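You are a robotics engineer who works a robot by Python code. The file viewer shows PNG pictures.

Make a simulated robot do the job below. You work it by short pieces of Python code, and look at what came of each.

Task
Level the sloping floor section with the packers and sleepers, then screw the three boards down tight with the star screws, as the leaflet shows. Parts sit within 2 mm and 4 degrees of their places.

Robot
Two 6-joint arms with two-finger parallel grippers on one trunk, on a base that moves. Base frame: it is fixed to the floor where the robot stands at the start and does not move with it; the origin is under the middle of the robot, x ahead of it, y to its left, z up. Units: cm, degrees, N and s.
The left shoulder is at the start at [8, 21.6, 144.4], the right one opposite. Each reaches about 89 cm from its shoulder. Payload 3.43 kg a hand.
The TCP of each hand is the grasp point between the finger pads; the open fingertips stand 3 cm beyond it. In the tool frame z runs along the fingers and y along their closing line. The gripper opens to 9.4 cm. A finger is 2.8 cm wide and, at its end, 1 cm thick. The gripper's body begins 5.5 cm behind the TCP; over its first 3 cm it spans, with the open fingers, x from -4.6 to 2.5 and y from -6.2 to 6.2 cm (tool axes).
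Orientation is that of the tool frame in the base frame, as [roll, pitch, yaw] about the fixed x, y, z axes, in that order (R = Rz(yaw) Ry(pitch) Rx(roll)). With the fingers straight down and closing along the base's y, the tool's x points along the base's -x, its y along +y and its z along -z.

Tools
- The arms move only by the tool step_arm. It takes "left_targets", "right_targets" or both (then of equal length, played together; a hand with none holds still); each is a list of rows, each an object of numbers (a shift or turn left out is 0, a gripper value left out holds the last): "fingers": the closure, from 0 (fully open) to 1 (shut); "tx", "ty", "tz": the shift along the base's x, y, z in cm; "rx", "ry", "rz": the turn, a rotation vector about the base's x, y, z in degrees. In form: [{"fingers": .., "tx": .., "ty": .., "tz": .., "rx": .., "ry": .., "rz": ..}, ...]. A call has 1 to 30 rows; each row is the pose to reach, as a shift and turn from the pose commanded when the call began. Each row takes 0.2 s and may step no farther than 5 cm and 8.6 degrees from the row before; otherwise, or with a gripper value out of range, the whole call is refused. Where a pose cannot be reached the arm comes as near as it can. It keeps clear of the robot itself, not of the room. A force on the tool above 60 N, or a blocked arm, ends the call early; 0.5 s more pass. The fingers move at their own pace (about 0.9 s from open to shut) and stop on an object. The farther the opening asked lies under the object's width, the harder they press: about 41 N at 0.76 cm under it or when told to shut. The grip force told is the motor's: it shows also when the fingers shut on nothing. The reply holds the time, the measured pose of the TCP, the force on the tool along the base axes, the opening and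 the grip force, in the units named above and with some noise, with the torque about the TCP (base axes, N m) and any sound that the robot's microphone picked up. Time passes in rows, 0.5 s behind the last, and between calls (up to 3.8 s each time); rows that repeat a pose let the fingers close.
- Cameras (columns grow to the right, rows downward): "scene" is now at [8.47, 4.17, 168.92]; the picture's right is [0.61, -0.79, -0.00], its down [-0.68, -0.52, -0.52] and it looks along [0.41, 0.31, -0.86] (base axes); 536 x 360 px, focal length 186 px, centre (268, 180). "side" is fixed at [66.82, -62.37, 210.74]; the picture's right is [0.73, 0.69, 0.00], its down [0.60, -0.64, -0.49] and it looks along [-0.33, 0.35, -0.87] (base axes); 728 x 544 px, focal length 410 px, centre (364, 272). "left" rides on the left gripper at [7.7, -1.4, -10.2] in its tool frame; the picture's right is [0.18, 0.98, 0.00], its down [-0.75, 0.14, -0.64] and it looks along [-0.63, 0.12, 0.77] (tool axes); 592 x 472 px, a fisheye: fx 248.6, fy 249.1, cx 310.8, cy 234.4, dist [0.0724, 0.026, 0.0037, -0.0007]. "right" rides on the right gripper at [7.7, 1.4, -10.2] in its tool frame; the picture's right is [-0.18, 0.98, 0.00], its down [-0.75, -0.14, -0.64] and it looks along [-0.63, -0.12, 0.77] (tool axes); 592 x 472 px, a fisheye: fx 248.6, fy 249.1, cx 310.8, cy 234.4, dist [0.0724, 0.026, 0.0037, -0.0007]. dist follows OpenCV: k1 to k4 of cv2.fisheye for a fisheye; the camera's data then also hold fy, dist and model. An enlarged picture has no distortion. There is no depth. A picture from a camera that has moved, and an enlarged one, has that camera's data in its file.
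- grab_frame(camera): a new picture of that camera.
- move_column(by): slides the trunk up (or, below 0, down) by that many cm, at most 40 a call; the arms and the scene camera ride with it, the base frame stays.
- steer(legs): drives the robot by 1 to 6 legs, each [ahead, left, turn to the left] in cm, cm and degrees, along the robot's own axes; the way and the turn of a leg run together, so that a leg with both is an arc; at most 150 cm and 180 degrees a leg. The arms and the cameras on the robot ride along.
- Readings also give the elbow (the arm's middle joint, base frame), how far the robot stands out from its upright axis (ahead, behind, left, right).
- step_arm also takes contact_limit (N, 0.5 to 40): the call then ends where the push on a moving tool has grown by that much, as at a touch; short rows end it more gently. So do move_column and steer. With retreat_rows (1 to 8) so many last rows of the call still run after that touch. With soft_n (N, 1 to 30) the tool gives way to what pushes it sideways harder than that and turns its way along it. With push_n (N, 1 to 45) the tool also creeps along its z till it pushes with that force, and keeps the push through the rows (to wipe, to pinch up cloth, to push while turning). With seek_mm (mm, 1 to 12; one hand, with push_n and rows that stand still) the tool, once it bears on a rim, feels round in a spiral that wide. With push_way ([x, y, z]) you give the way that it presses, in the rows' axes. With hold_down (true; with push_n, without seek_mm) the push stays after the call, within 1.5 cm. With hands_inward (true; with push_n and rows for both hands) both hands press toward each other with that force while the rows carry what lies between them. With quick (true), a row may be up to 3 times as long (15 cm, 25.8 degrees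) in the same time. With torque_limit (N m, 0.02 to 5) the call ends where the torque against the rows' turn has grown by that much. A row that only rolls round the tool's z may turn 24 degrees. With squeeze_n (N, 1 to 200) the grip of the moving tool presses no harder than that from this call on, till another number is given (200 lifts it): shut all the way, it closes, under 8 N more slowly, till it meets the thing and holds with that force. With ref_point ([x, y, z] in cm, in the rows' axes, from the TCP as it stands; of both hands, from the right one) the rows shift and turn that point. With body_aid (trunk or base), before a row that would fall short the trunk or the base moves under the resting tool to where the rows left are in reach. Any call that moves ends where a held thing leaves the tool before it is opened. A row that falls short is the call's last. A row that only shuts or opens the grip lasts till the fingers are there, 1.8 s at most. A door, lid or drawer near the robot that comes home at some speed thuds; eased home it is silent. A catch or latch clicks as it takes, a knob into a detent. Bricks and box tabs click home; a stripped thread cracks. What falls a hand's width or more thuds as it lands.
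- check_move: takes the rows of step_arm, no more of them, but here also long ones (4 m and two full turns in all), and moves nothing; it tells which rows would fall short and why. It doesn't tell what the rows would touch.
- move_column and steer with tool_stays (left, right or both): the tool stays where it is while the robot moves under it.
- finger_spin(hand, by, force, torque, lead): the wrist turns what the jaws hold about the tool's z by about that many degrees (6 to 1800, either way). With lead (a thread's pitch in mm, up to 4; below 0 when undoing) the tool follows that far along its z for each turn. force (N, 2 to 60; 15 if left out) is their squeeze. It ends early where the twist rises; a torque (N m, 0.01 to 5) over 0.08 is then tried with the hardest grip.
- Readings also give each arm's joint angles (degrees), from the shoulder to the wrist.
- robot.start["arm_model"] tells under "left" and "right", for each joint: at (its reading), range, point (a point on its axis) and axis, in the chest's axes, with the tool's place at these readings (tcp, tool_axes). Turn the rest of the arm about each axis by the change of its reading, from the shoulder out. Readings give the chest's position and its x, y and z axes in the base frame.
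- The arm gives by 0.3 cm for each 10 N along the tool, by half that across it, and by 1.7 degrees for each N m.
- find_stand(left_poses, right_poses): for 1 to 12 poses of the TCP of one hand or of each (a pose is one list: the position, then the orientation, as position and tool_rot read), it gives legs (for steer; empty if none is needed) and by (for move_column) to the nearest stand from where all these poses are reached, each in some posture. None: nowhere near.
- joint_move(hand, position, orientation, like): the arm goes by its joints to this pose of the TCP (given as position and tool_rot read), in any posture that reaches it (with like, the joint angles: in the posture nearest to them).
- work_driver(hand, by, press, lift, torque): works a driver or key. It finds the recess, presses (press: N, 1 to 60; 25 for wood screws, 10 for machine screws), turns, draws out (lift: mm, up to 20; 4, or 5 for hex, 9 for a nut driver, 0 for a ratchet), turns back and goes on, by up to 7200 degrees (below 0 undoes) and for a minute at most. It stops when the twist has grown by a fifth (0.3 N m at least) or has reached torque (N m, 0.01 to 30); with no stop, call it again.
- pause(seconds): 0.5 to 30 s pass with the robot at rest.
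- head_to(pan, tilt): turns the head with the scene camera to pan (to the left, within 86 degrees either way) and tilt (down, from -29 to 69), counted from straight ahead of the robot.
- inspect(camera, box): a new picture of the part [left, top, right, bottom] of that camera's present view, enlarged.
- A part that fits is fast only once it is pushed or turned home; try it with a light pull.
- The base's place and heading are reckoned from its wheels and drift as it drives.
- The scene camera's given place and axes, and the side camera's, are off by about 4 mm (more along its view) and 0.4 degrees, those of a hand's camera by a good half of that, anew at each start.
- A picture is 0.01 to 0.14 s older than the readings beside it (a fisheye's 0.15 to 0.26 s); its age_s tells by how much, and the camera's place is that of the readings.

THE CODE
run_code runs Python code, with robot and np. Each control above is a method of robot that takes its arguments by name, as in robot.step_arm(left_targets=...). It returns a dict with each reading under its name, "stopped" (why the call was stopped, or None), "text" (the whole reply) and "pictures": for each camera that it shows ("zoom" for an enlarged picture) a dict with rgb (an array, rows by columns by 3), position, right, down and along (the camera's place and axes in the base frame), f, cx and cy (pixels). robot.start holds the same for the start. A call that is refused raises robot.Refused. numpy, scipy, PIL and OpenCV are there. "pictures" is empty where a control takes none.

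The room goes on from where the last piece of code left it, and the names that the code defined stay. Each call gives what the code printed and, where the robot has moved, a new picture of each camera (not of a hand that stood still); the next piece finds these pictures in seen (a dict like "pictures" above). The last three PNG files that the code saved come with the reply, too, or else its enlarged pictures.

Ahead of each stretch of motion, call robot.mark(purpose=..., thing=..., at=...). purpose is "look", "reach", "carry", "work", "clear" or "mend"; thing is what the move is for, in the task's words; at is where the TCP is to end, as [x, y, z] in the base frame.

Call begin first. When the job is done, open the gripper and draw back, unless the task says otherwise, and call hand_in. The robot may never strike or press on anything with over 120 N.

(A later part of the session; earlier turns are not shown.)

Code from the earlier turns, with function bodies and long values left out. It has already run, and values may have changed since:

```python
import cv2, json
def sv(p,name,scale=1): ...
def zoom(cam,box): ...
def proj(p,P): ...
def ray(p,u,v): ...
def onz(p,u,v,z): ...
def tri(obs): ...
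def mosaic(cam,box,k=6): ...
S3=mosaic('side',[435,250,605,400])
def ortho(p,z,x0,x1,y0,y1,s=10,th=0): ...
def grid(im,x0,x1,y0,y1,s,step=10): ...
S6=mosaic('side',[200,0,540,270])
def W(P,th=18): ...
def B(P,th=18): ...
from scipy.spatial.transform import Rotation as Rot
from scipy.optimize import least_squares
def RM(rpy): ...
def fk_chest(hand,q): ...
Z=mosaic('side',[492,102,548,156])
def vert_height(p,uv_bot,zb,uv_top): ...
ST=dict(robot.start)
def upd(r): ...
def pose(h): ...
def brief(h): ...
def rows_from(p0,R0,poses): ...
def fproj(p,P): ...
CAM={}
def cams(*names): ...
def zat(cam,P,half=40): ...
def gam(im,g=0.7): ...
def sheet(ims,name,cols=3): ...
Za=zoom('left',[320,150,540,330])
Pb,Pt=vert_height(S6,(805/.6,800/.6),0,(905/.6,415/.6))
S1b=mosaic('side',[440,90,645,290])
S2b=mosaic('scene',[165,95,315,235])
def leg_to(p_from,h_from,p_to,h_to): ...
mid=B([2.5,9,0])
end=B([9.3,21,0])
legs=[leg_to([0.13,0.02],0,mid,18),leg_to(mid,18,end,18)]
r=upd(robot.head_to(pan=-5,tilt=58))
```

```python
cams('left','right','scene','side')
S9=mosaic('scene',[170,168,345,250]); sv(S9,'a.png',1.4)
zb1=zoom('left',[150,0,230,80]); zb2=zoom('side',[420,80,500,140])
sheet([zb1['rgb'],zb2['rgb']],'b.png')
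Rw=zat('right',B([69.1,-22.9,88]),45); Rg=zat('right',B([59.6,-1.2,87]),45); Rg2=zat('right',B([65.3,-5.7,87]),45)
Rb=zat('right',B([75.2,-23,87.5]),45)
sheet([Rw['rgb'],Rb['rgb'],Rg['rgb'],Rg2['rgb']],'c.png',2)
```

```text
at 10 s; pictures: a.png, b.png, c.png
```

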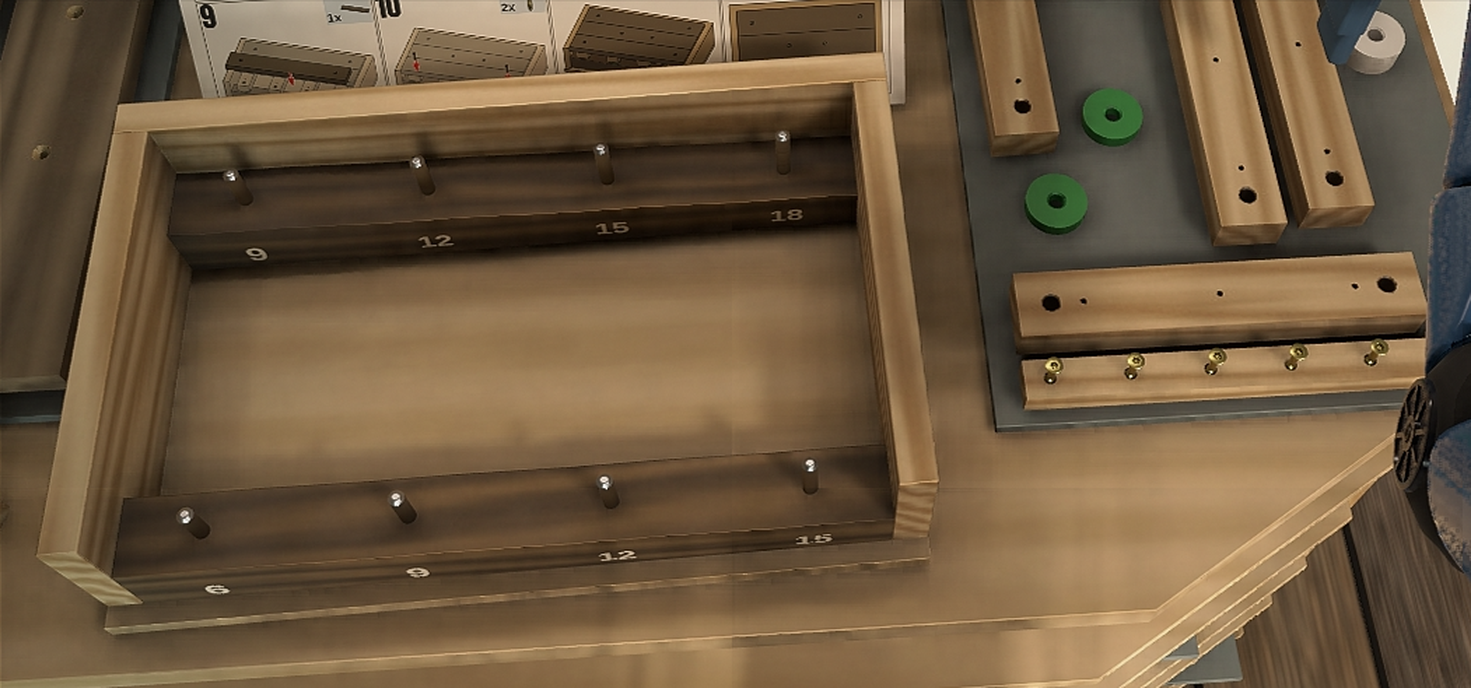

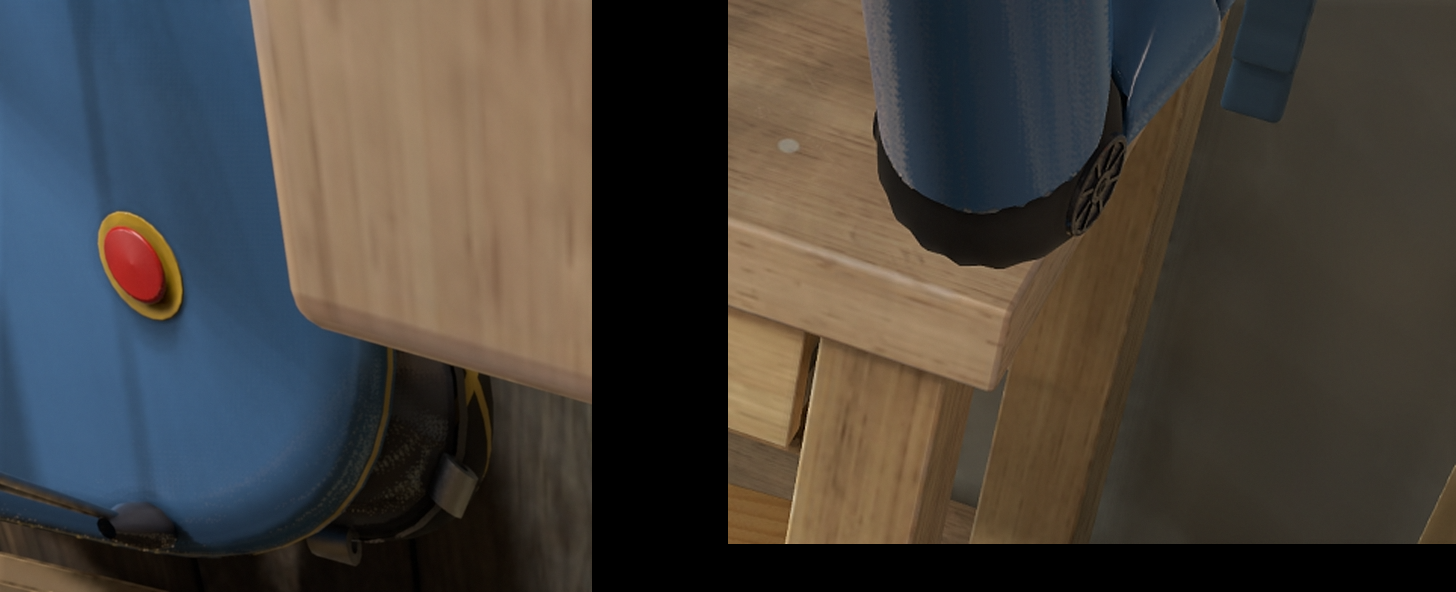

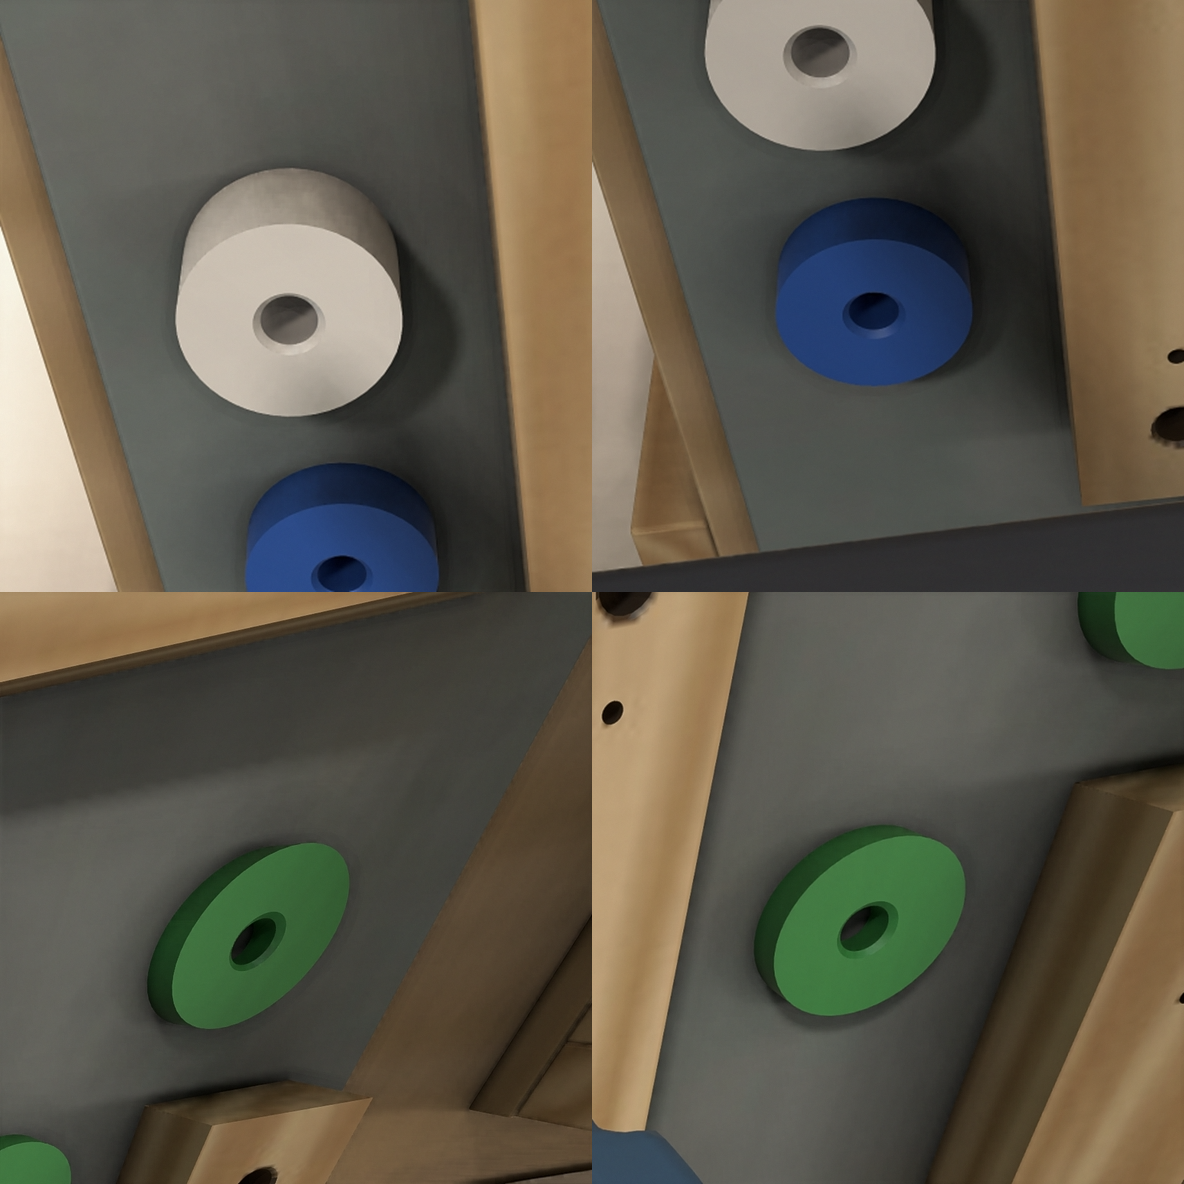

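```python
X,e=tri([(zb1,298,298),(zb2,1005-592-136,310)]);print('bench corner',W(X),e)
fp={ # S2b(1.3x), S1b, S9(1.4x)
'B1':((446,431),(650,529),(231,176)),'B2':((586,471),(612,645),(418,162)),'B3':((730,512),(572,766),(601,149)),'B4':((880,554),(530,895),(783,136)),
'F1':(None,(354,435),(186,516)),'F2':((457,709),(309,545),(397,500)),'F3':((616,760),(261,659),(605,483)),'F4':((779,811),(210,782),(810,466)),
'inBL':((400,374),(715,477),(147,131)),'inBR':((956,530),(557,944),(853,83)),'outBR':((991,515),(587,982),(881,53)),'outBL':((386,349),(745,462),(119,104)),
'inFR':((837,851),(163,804),(897,485)),'inFL':(None,(350,361),(79,552))}
FP={}
for k,(a,b,c) in fp.items():
    o=[(S1b,*b),(S9,c[0]/1.4,c[1]/1.4)]
    X2,e2=tri(o)
    s=''
    if a: 
        X,e=tri([(S1b,*b),(S2b,a[0]/1.3,a[1]/1.3)]); s=f'{W(X)} {e[0]:.2f}'
    FP[k]=X2
    print(k,s,'|',W(X2),round(e2[0],2))
```

```text
bench corner [15.55 69.22 87.84] [0.1605194466432786, 0.16051944664327977]
B1 [61.58 45.59 92.97] 0.02 | [61.56 45.28 93.28] 0.04
B2 [61.6  35.29 93.03] 0.01 | [61.57 35.   93.34] 0.01
B3 [61.57 25.06 93.18] 0.05 | [61.53 24.85 93.43] 0.05
B4 [61.58 14.84 93.36] 0.09 | [61.51 14.68 93.55] 0.12
F1  | [42.58 45.47 92.85] 0.01
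F2 [42.62 35.36 92.72] 0.04 | [42.59 35.2  92.87] 0.08
F3 [42.56 24.92 93.12] 0.13 | [42.53 24.92 93.16] 0.14
F4 [42.61 14.76 93.21] 0.11 | [42.54 14.72 93.24] 0.18
inBL [64.05 49.98 94.46] 0.01 | [64.01 49.71 94.72] 0.01
inBR [63.43 10.55 95.49] 0.09 | [63.42 10.56 95.5 ] 0.09
outBR [65.5   8.87 95.32] 0.17 | [65.45  8.82 95.41] 0.18
outBL [65.43 51.65 94.86] 0.03 | [65.39 51.13 95.39] 0.11
inFR [40.64 10.61 95.03] 0.15 | [40.61 10.63 95.04] 0.17
inFL  | [40.58 49.54 94.8 ] 0.03
at 10 s; pictures: none, as the robot has not moved
```

```python
from scipy.ndimage import map_coordinates, gaussian_filter
def circ(C,r,n=72,R=np.eye(3),a0=0,a1=360):
    a=np.radians(np.linspace(a0,a1,n,endpoint=(a1-a0)<360))
    return np.asarray(C)+r*(np.outer(np.cos(a),R[:,0])+np.outer(np.sin(a),R[:,1]))
def edge_search(p,q,nrm,k,sig=1.0,pol=0):
    im=p.get('_f')
    if im is None:
        im=np.stack([gaussian_filter(np.sqrt(p['rgb'][...,c].astype(np.float32)+8)*16,sig) for c in range(3)],-1); p['_f']=im
    ts=np.arange(-k,k+.01,.25)
    S=q[:,None,:]+ts[None,:,None]*nrm[:,None,:]
    prof=np.stack([map_coordinates(im[...,c],[S[...,1]-.5,S[...,0]-.5],order=1,mode='nearest') for c in range(3)],-1)
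    g=np.gradient(prof,axis=1)*4
    G=np.linalg.norm(g,axis=-1) if pol==0 else np.maximum(pol*g.sum(-1)/1.73,0)
    G=gaussian_filter(G,(0,2))
    i=G.argmax(1); ok=(i>0)&(i<len(ts)-1)
    H_,W_=im.shape[:2]; ok&=(q[:,0]>3)&(q[:,0]<W_-3)&(q[:,1]>3)&(q[:,1]<H_-3)
    i=np.clip(i,1,len(ts)-2); j=np.arange(len(q))
    a,b,c=G[j,i-1],G[j,i],G[j,i+1]
    off=ts[i]+.25*np.clip((a-c)/(2*(a-2*b+c)-1e-9),-1,1)
    return q+off[:,None]*nrm,b*ok
def normals(q):
    t=np.gradient(q,axis=0); t/=np.linalg.norm(t,axis=1)[:,None]; return np.stack([t[:,1],-t[:,0]],1)
def fit_circle(p,C,r,mode='xyz',R=np.eye(3),ks=(14,6,3),a0=0,a1=360,minG=2,pol=0,n=120):
    C=np.array(C,float)
    for k in ks:
        q=proj(p,circ(C,r,n,R,a0,a1)); nr=normals(q)
        if np.mean(np.sum(nr*(q-proj(p,C)),1))<0: nr=-nr
        E,G=edge_search(p,q,nr,k,pol=pol); m=G>minG
        def un(x):
            if mode=='xyz': return C+x,r
            if mode=='xyr': return C+R[:,0]*x[0]+R[:,1]*x[1],r+x[2]
            if mode=='xy': return C+R[:,0]*x[0]+R[:,1]*x[1],r
        f=lambda x:np.sum((proj(p,circ(un(x)[0],un(x)[1],n,R,a0,a1))-E)*nr,1)[m]
        s=least_squares(f,np.zeros(2 if mode=='xy' else 3),loss='cauchy',f_scale=max(.4,k/8))
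        C,r=un(s.x)
    res=np.abs(s.fun)
    return C,r,(round(float(np.median(res)),2),int((res<1).sum()))
def draw(p,curves,g=1):
    im=gam(p['rgb'],g).copy()
    for P in curves:
        for u,v in np.atleast_2d(proj(p,P)): cv2.circle(im,(int(round((u-.5)*16)),int(round((v-.5)*16))),12,(255,0,255),-1,cv2.LINE_AA,4)
    return im
out=[]
for nm,p,uv,z in [('white',Rw,(289,322),88.1),('blue1',Rb,(874-592,313),87.5),('green1',Rg,(257,942-592),87.2),('green2',Rg2,(868-592,928-592),87.2)]:
    C,r_,q=fit_circle(p,onz(p,*uv,z),1.8,'xyr'); print(nm,W(C),round(r_,3),q)
    C2,_,q=fit_circle(p,C,1.8,'xyz'); print('   r=1.8',W(C2),q)
    out.append(draw(p,[circ(C2,1.8,36),circ(C2,.57,16)]))
sheet(out,'a.png',2)
```

```text
white [ 69.43 -23.13  88.1 ] 1.875 (0.06, 117)
   r=1.8 [ 68.87 -23.    88.98] (0.06, 117)
blue1 [ 75.68 -23.35  87.5 ] 1.873 (0.07, 116)
   r=1.8 [ 74.9  -23.22  88.38] (0.07, 116)
green1 [59.7  -0.78 87.2 ] 1.866 (0.06, 120)
   r=1.8 [59.55 -1.47 88.02] (0.06, 120)
green2 [65.53 -5.37 87.2 ] 1.866 (0.06, 120)
   r=1.8 [65.18 -5.89 88.02] (0.06, 120)
at 10 s; pictures: a.png
```

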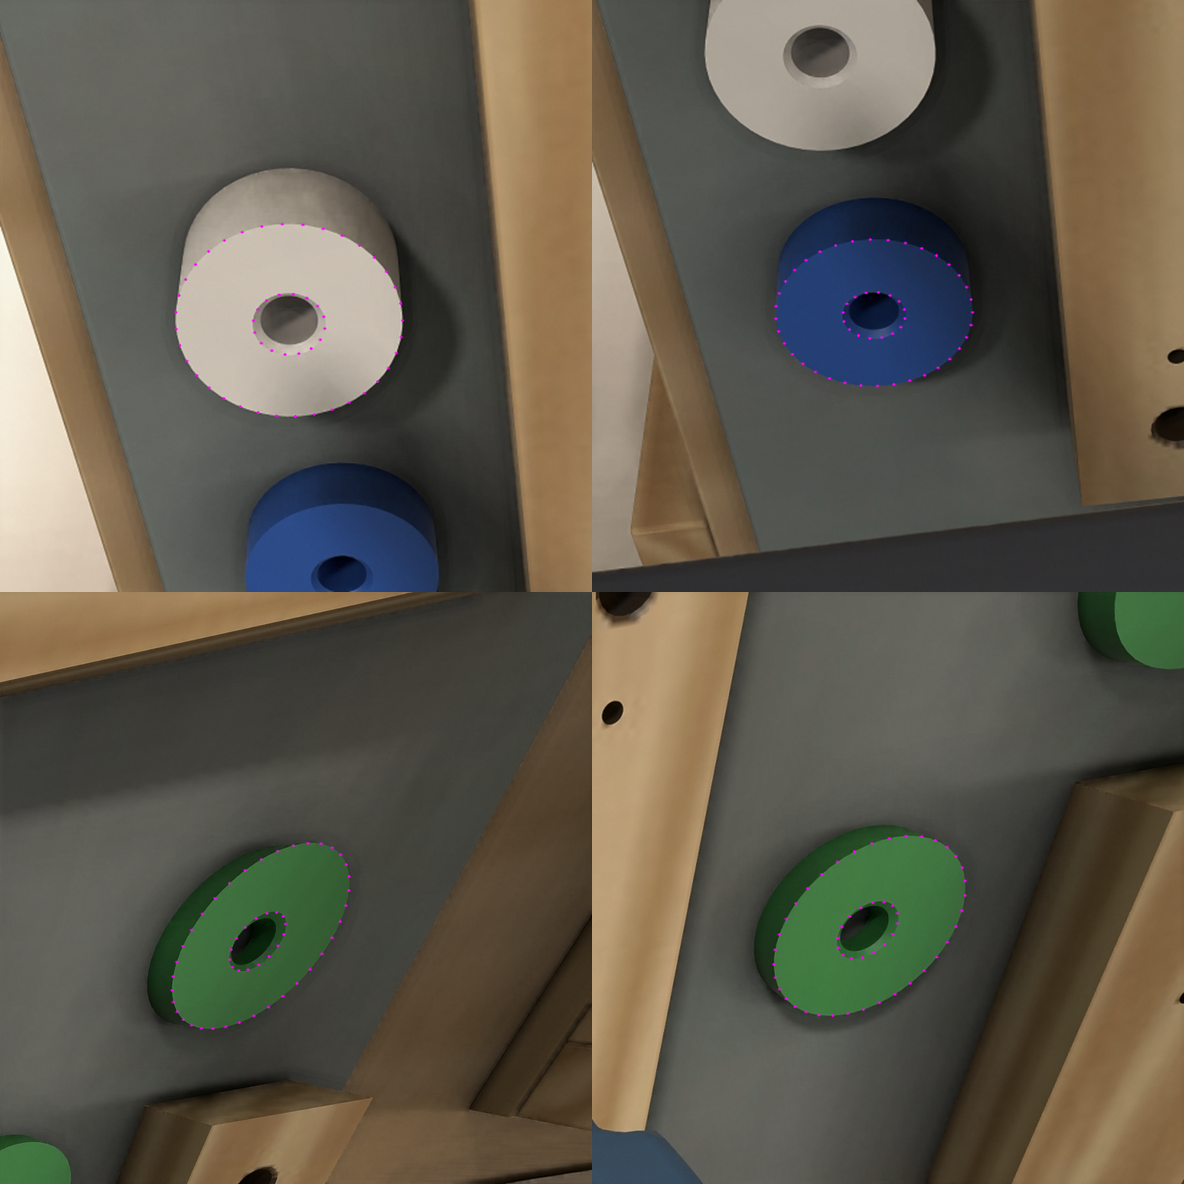

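```python
PK0={'green1':[57.1,17.25,87.03],'green2':[63.83,14.78,87.11],'red1':[75.38,17.52,87.75],'red2':[81.04,20.73,87.64],'yellow':[84.04,15.6,86.9],'blue1':[78.65,1.35,87.51],'blue2':[88.5,8.13,87.47],'white':[72.83,-0.44,88.19]}
TH={'green':.9,'red':1.5,'yellow':.6,'blue':1.2,'white':1.8}
for k,v in PK0.items():
    C,r_,q=fit_circle(S3,v,1.85,'xyr',ks=(5,3,2)); print(k,W(C),round(r_,3),q)
for nm,p,uv,z,t in [('white',Rw,(289,322),88.1,1.8),('blue1',Rb,(874-592,313),87.5,1.2)]:
    C,r_,q=fit_circle(p,onz(p,*uv,z),1.87,'xyr')
    az=np.degrees(np.arctan2(*(p['position']-C)[1::-1]))
    best=[]
    for tt in np.arange(t-.15,t+.15,.01):
        q_=proj(p,circ(C-[0,0,tt],r_,40,a0=az-50,a1=az+50)); nr=normals(q_)
        E,G=edge_search(p,q_,nr,5); best.append((abs(np.median(np.sum((E-q_)*nr,1))),tt))
    print(nm,r_,sorted(best)[:2])
```

```text
green1 [59.8  -1.1  87.03] 1.81 (0.06, 120)
green2 [65.49 -5.52 87.11] 1.809 (0.05, 120)
red1 [77.33 -6.52 87.75] 1.815 (0.07, 118)
red2 [83.7  -5.21 87.64] 1.817 (0.05, 116)
yellow [ 84.94 -11.04  86.9 ] 1.822 (0.06, 117)
blue1 [ 75.46 -22.87  87.51] 1.813 (0.05, 120)
blue2 [ 86.95 -19.52  87.47] 1.811 (0.06, 120)
white [ 69.38 -22.77  88.19] 1.812 (0.07, 117)
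white 1.8749354146917967 [(np.float64(0.015136893140147807), np.float64(1.8700000000000003)), (np.float64(0.22812113817782198), np.float64(1.8800000000000003))]
blue1 1.8728886962943354 [(np.float64(0.05171727389096584), np.float64(1.2400000000000002)), (np.float64(0.23311039619147983), np.float64(1.2500000000000002))]
at 10 s; pictures: none, as the robot has not moved
```

```python
V0={}
for nm,P in [('B1',[58.2,-12,89.7]),('C1',[58.9,-17.4,89.7]),('C2',[77.8,-17.7,89.7]),('A1',[65.3,0.2,89.7]),('D2',[52,-18.6,89.7]),('B2',[77.1,-12.3,89.7])]:
    V0[nm]=zat('right',B(P),42)
sheet([v['rgb'] for v in V0.values()],'a.png')
```

```text
at 10 s; pictures: a.png
```

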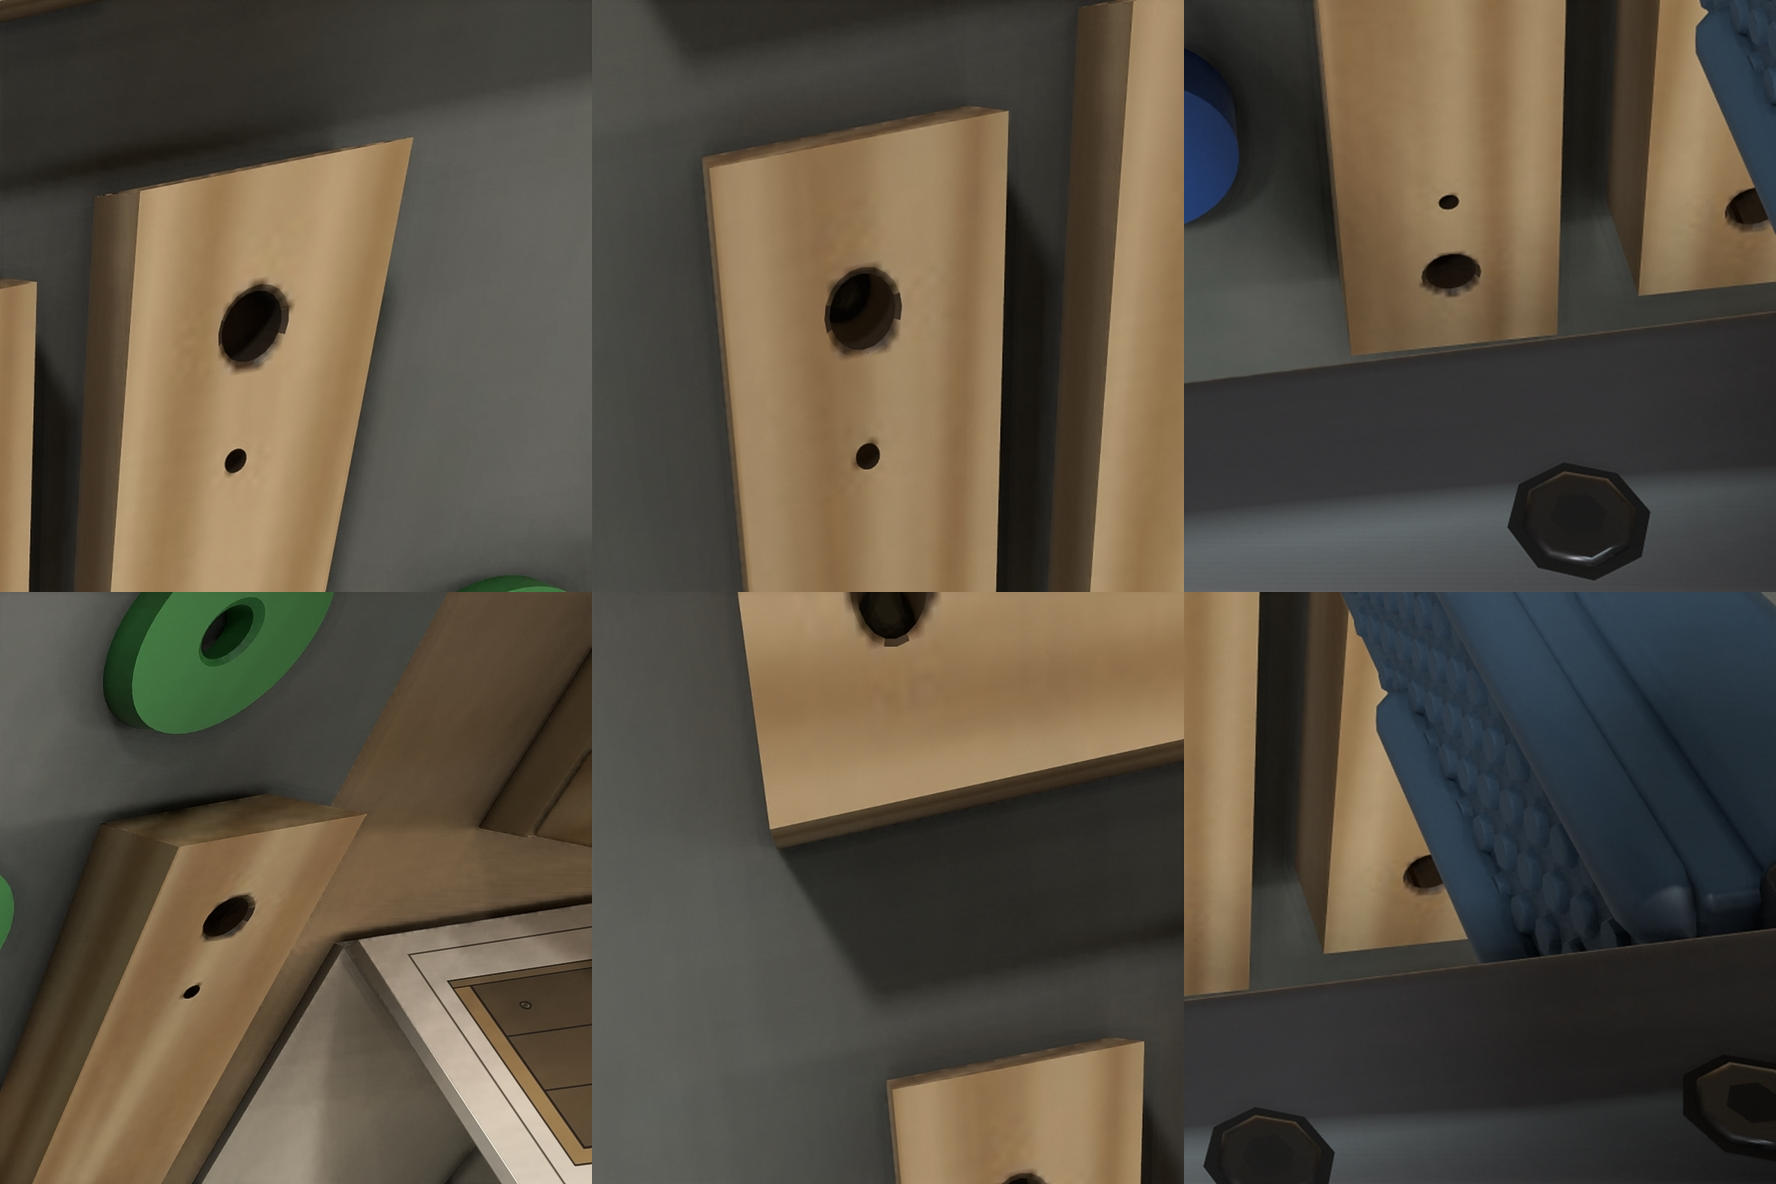

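```python
Pb,Pt=vert_height(V0['A1'],(103,825-592),87.13,(179,848-592)); print('A corner',W(Pb),W(Pt))
Pb,Pt=vert_height(V0['A1'],(268,794-592),87.13,(366,815-592)); print('A corner',W(Pb),W(Pt))
zs=89.6
for nm,uv in [('C1',(710-592,167)),('C1',(1008-592,112)),('C2',(1351-1184,355)),('C2',(1557-1184,334)),('B1',(141,191)),('B1',(413,138)),('C2',(1640-1184,295)),('A1',(179,848-592)),('A1',(366,815-592))]:
    print(nm,W(onz(V0[nm],*uv,zs)))
for nm,uv in [('C1',(868-592,456)),('C2',(1449-1184,202)),('B1',(236,461)),('A1',(192,992-592))]:
    C,r_,q=fit_circle(V0[nm],onz(V0[nm],*uv,zs),.14,'xyr',ks=(4,3,2),n=40); print('pilot',nm,W(C),round(r_,3),q)
for nm,uv in [('C1',(863-592,310)),('C2',(1451-1184,273)),('B1',(254,325))]:
    C,r_,q=fit_circle(V0[nm],onz(V0[nm],*uv,zs),.46,'xyr',ks=(8,5,4),n=60); print('hole',nm,W(C),round(r_,3),q)
```

```text
A corner [63.33 -1.99 87.13] [63.33 -1.99 89.56]
A corner [63.33  1.72 87.13] [63.34  1.72 89.64]
C1 [ 56.73 -19.23  89.6 ]
C1 [ 56.87 -15.44  89.6 ]
C2 [ 79.39 -19.96  89.6 ]
C2 [ 79.51 -16.15  89.6 ]
B1 [ 56.08 -13.93  89.6 ]
B1 [ 56.21 -10.14  89.6 ]
C2 [ 78.73 -14.65  89.6 ]
A1 [63.32 -2.02 89.6 ]
A1 [63.35  1.76 89.6 ]
pilot C1 [ 60.51 -17.46  89.6 ] 0.173 (0.05, 40)
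pilot C2 [ 75.76 -17.94  89.6 ] 0.169 (0.06, 40)
pilot B1 [ 59.85 -12.16  89.6 ] 0.171 (0.06, 40)
pilot A1 [67.02 -0.18 89.6 ] 0.165 (0.09, 40)
hole C1 [ 58.66 -17.39  89.6 ] 0.483 (0.55, 33)
hole C2 [ 77.48 -18.    89.6 ] 0.448 (0.18, 46)
hole B1 [ 58.   -12.12  89.6 ] 0.482 (0.47, 37)
at 10 s; pictures: none, as the robot has not moved
```

```python
def camR(p): return np.stack([p['right'],p['down'],p['along']],1)
def ortho_R(M):
    U,_,Vt=np.linalg.svd(M); return U@Vt
def nominal_mount(hand):
    s=1 if hand=='right' else -1
    return np.array([7.7,1.4*s,-10.2])
for h in('left','right'):
    p,R=pose(h); c=CAM[h]
    print(h,R.T@(c['position']-p),(R.T@camR(c)).T.round(4).tolist())
    p0=np.array(robot.start[h+'_position']);R0=RM(robot.start[h+'_tool_rot']); c=robot.start['pictures'][h]
    print(h,R0.T@(c['position']-p0),(R0.T@camR(c)).T.round(4).tolist())
Fa=zoom('right',[195,170,265,240]);Fb=zoom('right',[370,145,440,215])
Fc=zoom('left',[180,145,250,215]);Fd=zoom('left',[360,170,430,240])
sheet([gam(x['rgb'],.6) for x in(Fa,Fb,Fc,Fd)],'a.png',2)
```

```text
left [  7.68  -1.36 -10.27] [[0.1829, 0.9831, 0.0021], [-0.7555, 0.142, -0.6396], [-0.6292, 0.1154, 0.7687]]
left [  7.61  -1.37 -10.27] [[0.183, 0.9831, -0.0012], [-0.7527, 0.1393, -0.6435], [-0.6325, 0.1185, 0.7655]]
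right [  7.51   1.46 -10.26] [[-0.1855, 0.9827, 0.0002], [-0.7535, -0.1421, -0.6418], [-0.6306, -0.1191, 0.7669]]
right [  7.86   1.3  -10.27] [[-0.1835, 0.983, -0.0036], [-0.7538, -0.143, -0.6414], [-0.631, -0.115, 0.7673]]
at 10 s; pictures: a.png
```

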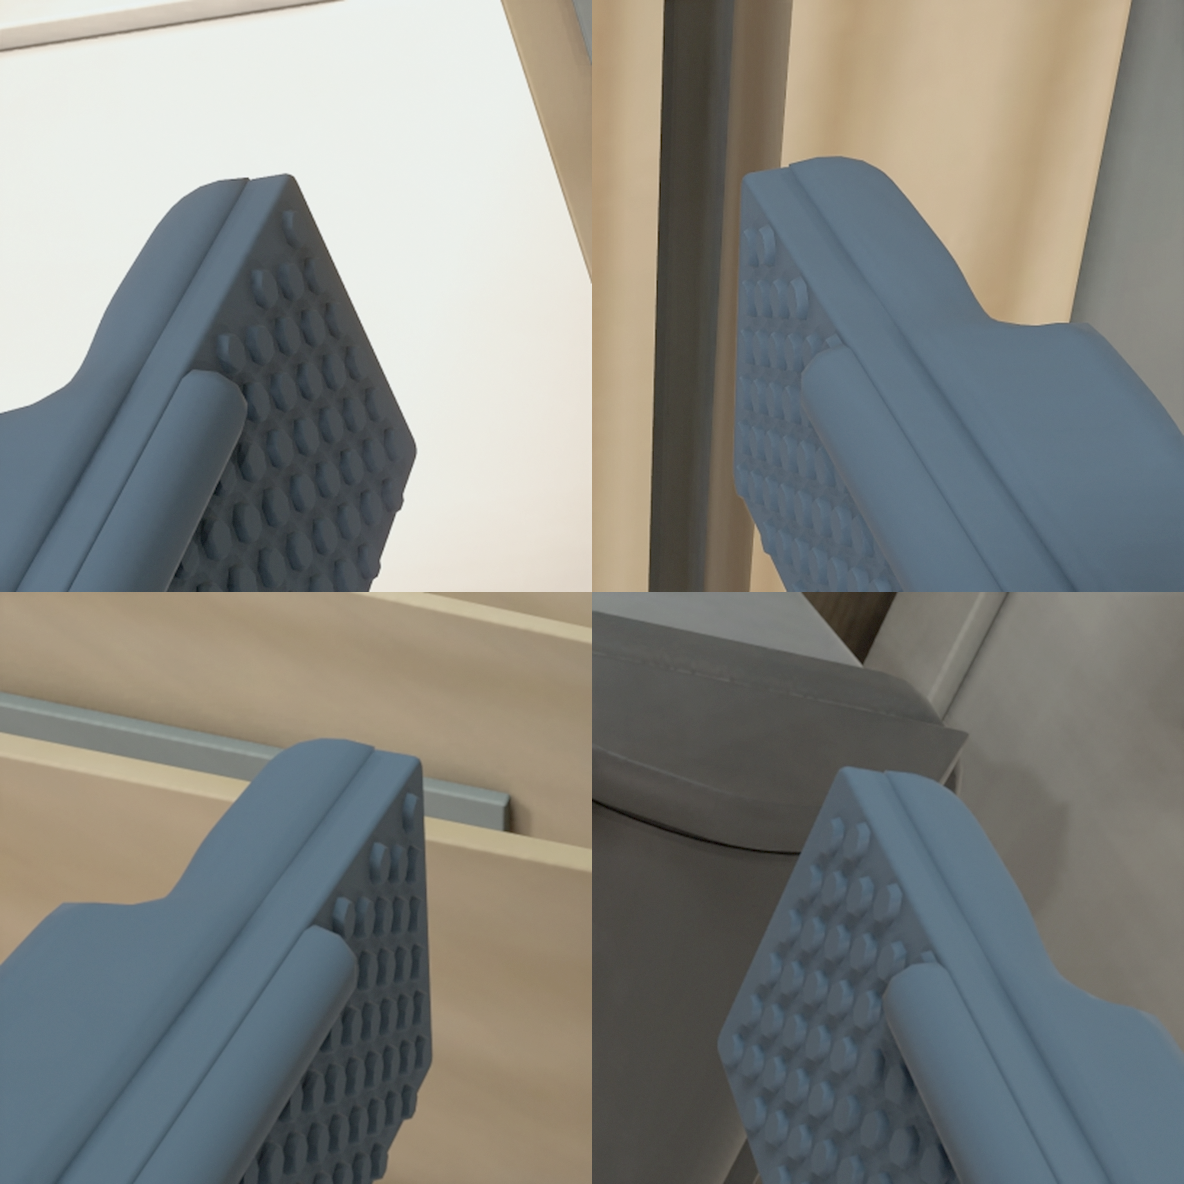

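```python
print(Za['position']-np.array([17.3,64.54,100.04]),camR(Za).T.round(4).tolist())
for i in range(3):
    r=upd(robot.pause(seconds=0.5)); cams('left','right','scene')
    for h in('left','right'):
        p,R=pose(h); c=CAM[h]
        print(h,p,ST[h+'_tool_rot'],c['position'],R.T@(c['position']-p),c['along'].round(4).tolist(),c['right'].round(4).tolist())
    print('scene',CAM['scene']['position'],CAM['scene']['along'].tolist(),ST['chest position'],ST['robot x, y, heading'])
    zz=zat('right',B([69.1,-22.9,88]),45); C,_,q=fit_circle(zz,B([68.87,-23,88.98]),1.8); print(W(C),q, camR(zz).T@(C-zz['position']))
```

```text
[-7.69 -1.38 10.18] [[-0.1831, 0.9831, -0.0019], [0.7533, 0.1415, 0.6422], [0.6317, 0.1162, -0.7665]]
left [ -2.34  84.58 100.04] [179.9, 0.1, -162.0] [ -9.24  80.89 110.29] [  7.68  -1.36 -10.27] [0.5635, 0.3059, -0.7674] [-0.4778, 0.8785, -0.0008]
right [66.58 -0.9  99.95] [180.0, 0.0, -161.9] [ 58.99  -1.85 110.21] [  7.51   1.46 -10.26] [0.6364, 0.0827, -0.7669] [-0.129, 0.9917, -0.0002]
scene [ 10.67  20.47 169.04] [0.5165, 0.12, -0.8479] [1.04, 17.98, 144.42] [0.9, 18.38, 18.2]
[ 68.87 -23.01  88.98] (0.07, 117) [-0.51 -3.14 25.05]
left [ -2.34  84.58 100.04] [179.9, 0.1, -162.0] [ -9.24  80.89 110.29] [  7.68  -1.36 -10.27] [0.5636, 0.3059, -0.7674] [-0.4778, 0.8785, -0.0008]
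right [66.58 -0.9  99.95] [180.0, 0.0, -161.9] [ 58.99  -1.85 110.21] [  7.51   1.46 -10.26] [0.6364, 0.0827, -0.7669] [-0.1289, 0.9917, -0.0002]
scene [ 10.67  20.47 169.04] [0.5165, 0.12, -0.8478] [1.04, 17.98, 144.42] [0.89, 18.38, 18.2]
[ 68.87 -23.01  88.98] (0.07, 117) [-0.51 -3.14 25.05]
left [ -2.34  84.58 100.04] [179.9, 0.1, -162.0] [ -9.24  80.89 110.29] [  7.68  -1.36 -10.27] [0.5636, 0.3059, -0.7674] [-0.4777, 0.8785, -0.0007]
right [66.58 -0.9  99.95] [180.0, 0.0, -161.9] [ 58.99  -1.85 110.21] [  7.51   1.46 -10.26] [0.6364, 0.0827, -0.7669] [-0.1289, 0.9917, -0.0002]
scene [ 10.67  20.47 169.04] [0.5165, 0.12, -0.8478] [1.04, 17.98, 144.42] [0.89, 18.38, 18.2]
[ 68.87 -23.01  88.98] (0.07, 117) [-0.51 -3.14 25.05]
at 12 s; pictures: scene, side, 184_zoom.png, 189_zoom.png, 194_zoom.png
```

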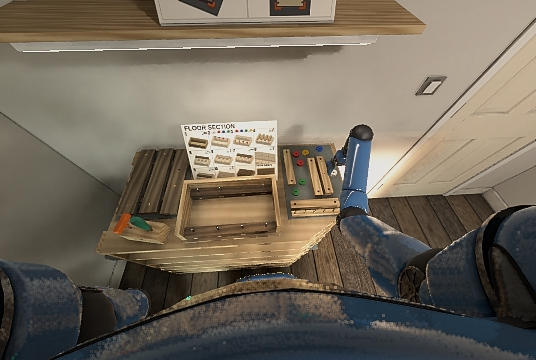

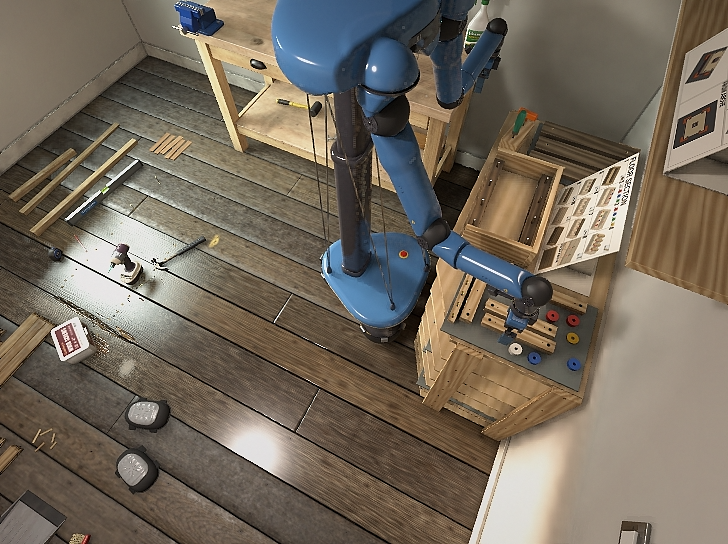

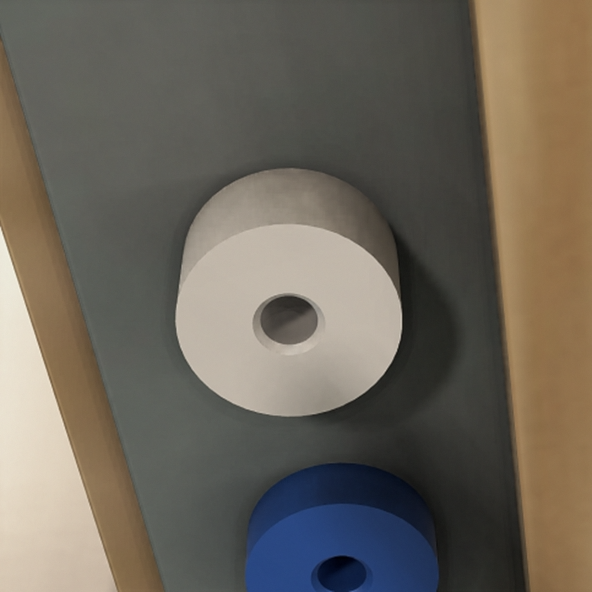

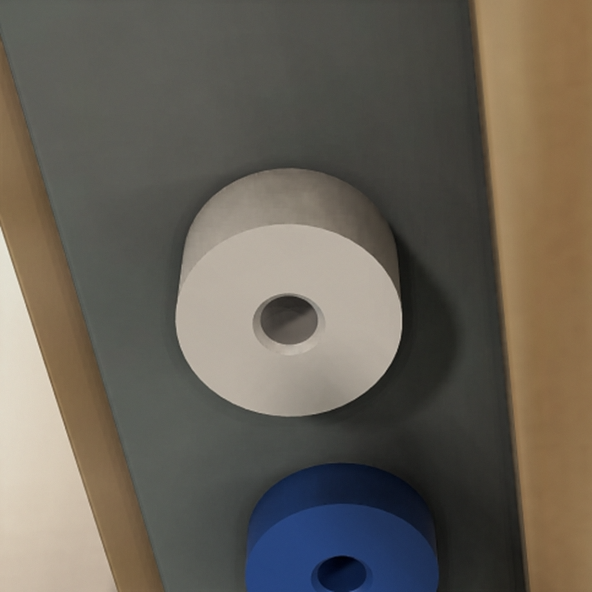

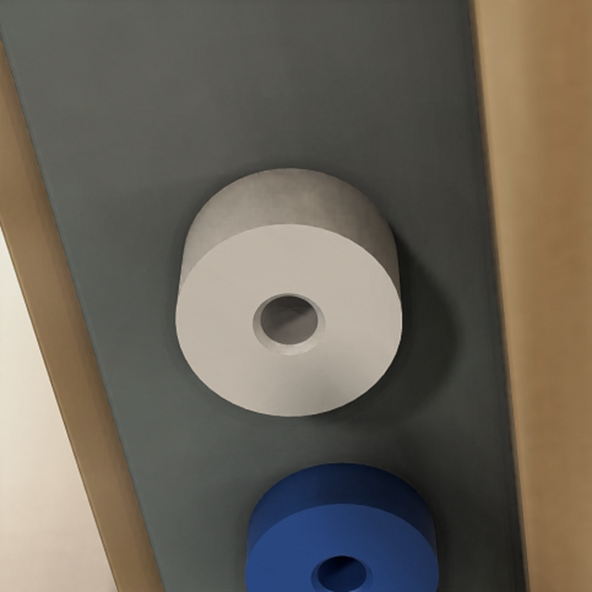

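```python
def nominal(h):
    s=1 if h=='right' else -1
    r_=np.array([-0.1835*s,0.983,0]); a=np.array([-0.631,-0.1178*s,0.7668]); a-=r_*(a@r_)/(r_@r_)
    r_/=np.linalg.norm(r_);a/=np.linalg.norm(a)
    return np.array([7.7,1.4*s,-10.2]),np.stack([r_,np.cross(a,r_),a],1)
MT={h:nominal(h) for h in('left','right')}
def intool(p,h):
    q=dict(p); t,R=MT[h]; q['position']=t;q['right'],q['down'],q['along']=R.T; return q
obs={'right':[(Fa,(291,174),(1,-1)),(Fa,(417,452),(-1,-1)),(Fb,(743-592,174),(1,1)),(Fb,(735-592,488),(-1,1))],
     'left':[(Fc,(421,757-592),(1,-1)),(Fc,(432,1062-592),(-1,-1)),(Fd,(842-592,767-592),(1,1)),(Fd,(718-592,1046-592),(-1,1))]}
for h in obs:
    for hw in (4.75,4.85):
        f=lambda x:np.concatenate([proj(intool(p,h),np.array([sx*x[3]+x[0],sy*hw+x[1],x[2]]))-np.array(uv) for p,uv,(sx,sy) in obs[h]])
        s=least_squares(f,[0,0,3,1.4]); print(h,hw,s.x,s.fun.round(1))
```

```text
right 4.75 [ 0.23 -0.07  2.6   1.39] [-1.3  1.2  2.4  5.1 -0.7 -0.6 -0.2 -5.7]
right 4.85 [ 0.08 -0.1   2.87  1.42] [-1.3  1.2  2.4  5.1 -0.7 -0.6 -0.2 -5.7]
left 4.75 [ 0.31 -0.16  2.51  1.36] [-0.7  2.7 -0.3  3.6  1.  -2.5 -0.1 -4. ]
left 4.85 [ 0.15 -0.13  2.78  1.39] [-0.7  2.7 -0.3  3.6  1.  -2.5 -0.1 -4. ]
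at 12 s; pictures: none, as the robot has not moved
```

```python
MT['right']=(np.array([7.65,1.5,-10.15]),MT['right'][1]); MT['left']=(np.array([7.6,-1.28,-10.1]),MT['left'][1])
RW=Rot.from_euler('z',18,degrees=True).as_matrix()
def Rt(yaw=0,tilt=0,roll=0):
    return Rot.from_euler('z',18+yaw,degrees=True).as_matrix()@Rot.from_euler('y',-tilt,degrees=True).as_matrix()@Rot.from_euler('x',roll,degrees=True).as_matrix()@np.diag([-1.,1,-1])
def fing(w): return float(np.clip(1-w/9.4,0,1))
def slerp(Ra,Rb,s): return Rot.from_rotvec(Rot.from_matrix(Rb@Ra.T).as_rotvec()*s).as_matrix()@Ra
def plan(p0,R0,wps,v=4.0,w=7.0,acc=1.5,w0=None):
    """wps: (pos,R,blend radius,opening or None). returns list of (p,R,closure)"""
    P=[np.array(p0,float)]+[np.array(x[0],float) for x in wps]; Rs=[R0]+[x[1] for x in wps]
    bl=[0]+[x[2] if len(x)>2 else 0 for x in wps]; op=[None]+[x[3] if len(x)>3 else None for x in wps]
    n=len(P); L=[max(np.linalg.norm(P[i+1]-P[i]),np.degrees(Rot.from_matrix(Rs[i+1]@Rs[i].T).magnitude())*v/w,1e-6) for i in range(n-1)]
    def at(i,s): return P[i]+(P[i+1]-P[i])*s,slerp(Rs[i],Rs[i+1],s)
    D=[]
    for i in range(n-1):
        a=min(bl[i]/L[i],.5) if i>0 else 0; b=min(bl[i+1]/L[i],.5) if i<n-2 else 0
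        for s in np.linspace(a,1-b,30): D.append((*at(i,s),i+1))
        if i<n-2 and b>0:
            a2=min(bl[i+1]/L[i+1],.5)
            for s in np.linspace(0,1,20)[1:-1]:
                pa,Ra=at(i,1-b+b*s); pb,Rb=at(i+1,a2*s); D.append((pa+(pb-pa)*s,slerp(Ra,Rb,s),i+1 if s<.5 else i+2))
    ds=[0]+[max(np.linalg.norm(D[k+1][0]-D[k][0]),np.degrees(Rot.from_matrix(D[k+1][1]@D[k][1].T).magnitude())*v/w) for k in range(len(D)-1)]
    S=np.cumsum(ds); T=S[-1]
    N=1
    while True:
        st=np.minimum(v,np.minimum(acc*(np.arange(N)+.7),acc*.8*(np.arange(N)[::-1]+.5)))
        if st.sum()>=T: break
        N+=1
    ss=np.cumsum(st)*T/st.sum(); out=[]
    for s in ss:
        k=int(np.clip(np.searchsorted(S,s),1,len(D)-1)); u=np.clip((s-S[k-1])/max(S[k]-S[k-1],1e-9),0,1)
        o=op[D[k][2]]
        out.append((D[k-1][0]+(D[k][0]-D[k-1][0])*u,slerp(D[k-1][1],D[k][1],u),None if o is None else fing(o)))
    out[-1]=(P[-1],Rs[-1],out[-1][2])
    return out
def mk(hand,wps,pre=(),post=(),**kw):
    p0,R0=pose(hand)
    ps=[(p0,R0,fing(o) if o is not None else None) for o in pre]+plan(p0,R0,wps,**kw)
    ps+=[(ps[-1][0],ps[-1][1],fing(o) if o is not None else None) for o in post]
    return rows_from(p0,R0,ps)
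def chk(hand,rows):
    t=robot.check_move(**{hand+'_targets':rows})['text']; return t
def go(hand,rows,check=True,quiet=False,**kw):
    if check:
        t=chk(hand,rows)
        if 'every row is in reach' not in t: raise RuntimeError(t)
    r=upd(robot.step_arm(**{hand+'_targets':rows},**kw))
    if not quiet: brief(hand)
    extra=[l for l in r['text'].split('\n') if not any(l.startswith(k) for k in('clock','left_','right_','trunk tr','robot x','stands out','chest','head pan','left joints','right joints','stops so far'))]
    if extra: print('  |',' | '.join(extra))
    return r
def mine(p,h):
    """the picture with the camera placed by TCP reading and my own mount"""
    t,R=MT[h]; pp,RR=pose(h); q=dict(p); q['given']=(p['position'],camR(p)); q['tcp']=(pp,RR); q['hand']=h
    q['position']=pp+RR@t; q['right'],q['down'],q['along']=(RR@R).T; return q
def hz(h,P,half=42):
    c=mine(robot.grab_frame(camera=h)['pictures'][h] if h not in CAM or CAMT.get(h)!=ST['clock'] else CAM[h],h) if False else None
    t,R=MT[h]; pp,RR=pose(h); c=dict(position=pp+RR@t); c['right'],c['down'],c['along']=(RR@R).T
    u,v=fproj(c,P); l=int(round(np.clip(u-half,0,592-2*half)));tt=int(round(np.clip(v-half,0,472-2*half)))
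    return mine(zoom(h,[l,tt,l+2*half,tt+2*half]),h)
LOG=[]
def seepk(h,P,name=None,R=np.eye(3),**kw):
    z=hz(h,P,50); kw.setdefault('ks',(40,20,8,3))
    C,_,q=fit_circle(z,P,1.8,R=R,**kw)
    Cg=z['given'][0]+z['given'][1]@(camR(z).T@(C-z['position']))
    if name: LOG.append((name,z['tcp'],z['given'],camR(z).T@(C-z['position'])))
    print(name,'mine',W(C),'given',W(Cg),'tool',z['tcp'][1].T@(C-z['tcp'][0]),q)
    return C,z
PK={}
for nm,P in [('white',[68.87,-23,88.98]),('blue1',[74.9,-23.22,88.38]),('green1',[59.55,-1.47,88.02]),('green2',[65.18,-5.89,88.02])]:
    PK[nm],z=seepk('right',B(P),nm)
ZT=87.1
Rp=Rt(-1.8,0)
tgt=PK['white'].copy(); tgt[2]=ZT+4+3
robot.mark(purpose='reach',thing='white packer',at=[*tgt[:2],ZT+3.4])
go('right',mk('right',[(tgt,Rp,0,4.3)]))
for nm in ('white','blue1','green2','green1'): 
    C,z=seepk('right',PK[nm],nm)
    if nm=='white': zw=z; PK[nm]=C
sheet([draw(zw,[circ(PK['white'],1.8,36)])],'a.png')
```

```text
white mine [ 68.75 -22.93  88.85] given [ 68.88 -23.01  88.96] tool [-5.7  -1.51 11.1 ] (0.06, 117)
blue1 mine [ 74.78 -23.14  88.25] given [ 74.91 -23.22  88.35] tool [-11.74  -1.73  11.7 ] (0.06, 116)
green1 mine [59.38 -1.41 87.92] given [59.56 -1.47 88.03] tool [ 3.62 20.02 12.03] (0.05, 120)
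green2 mine [65.01 -5.83 87.93] given [65.17 -5.9  88.03] tool [-1.99 15.6  12.02] (0.05, 120)
right t 13.2 W [ 68.81 -22.99  94.08] rot [179.8, -0.3, -164.1] F [-0.2, 0.0, 0.0] T [0.0, -0.01, 0.03] w 4.24 gf 0.1 stop None
white mine [ 68.99 -23.03  88.67] given [ 68.97 -23.1   88.75] tool [-0.21 -0.05  5.41] (0.13, 102)
blue1 mine [ 75.04 -23.3   88.03] given [ 75.01 -23.38  88.12] tool [-6.27 -0.11  6.02] (0.17, 114)
green2 mine [65.44 -5.89 87.83] given [65.43 -5.96 87.89] tool [ 3.96 16.94  6.33] (0.07, 120)
green1 mine [59.87 -1.35 87.8 ] given [59.86 -1.42 87.85] tool [ 9.7  21.27  6.41] (0.06, 64)
at 13 s; pictures: scene, right, side, a.png
```

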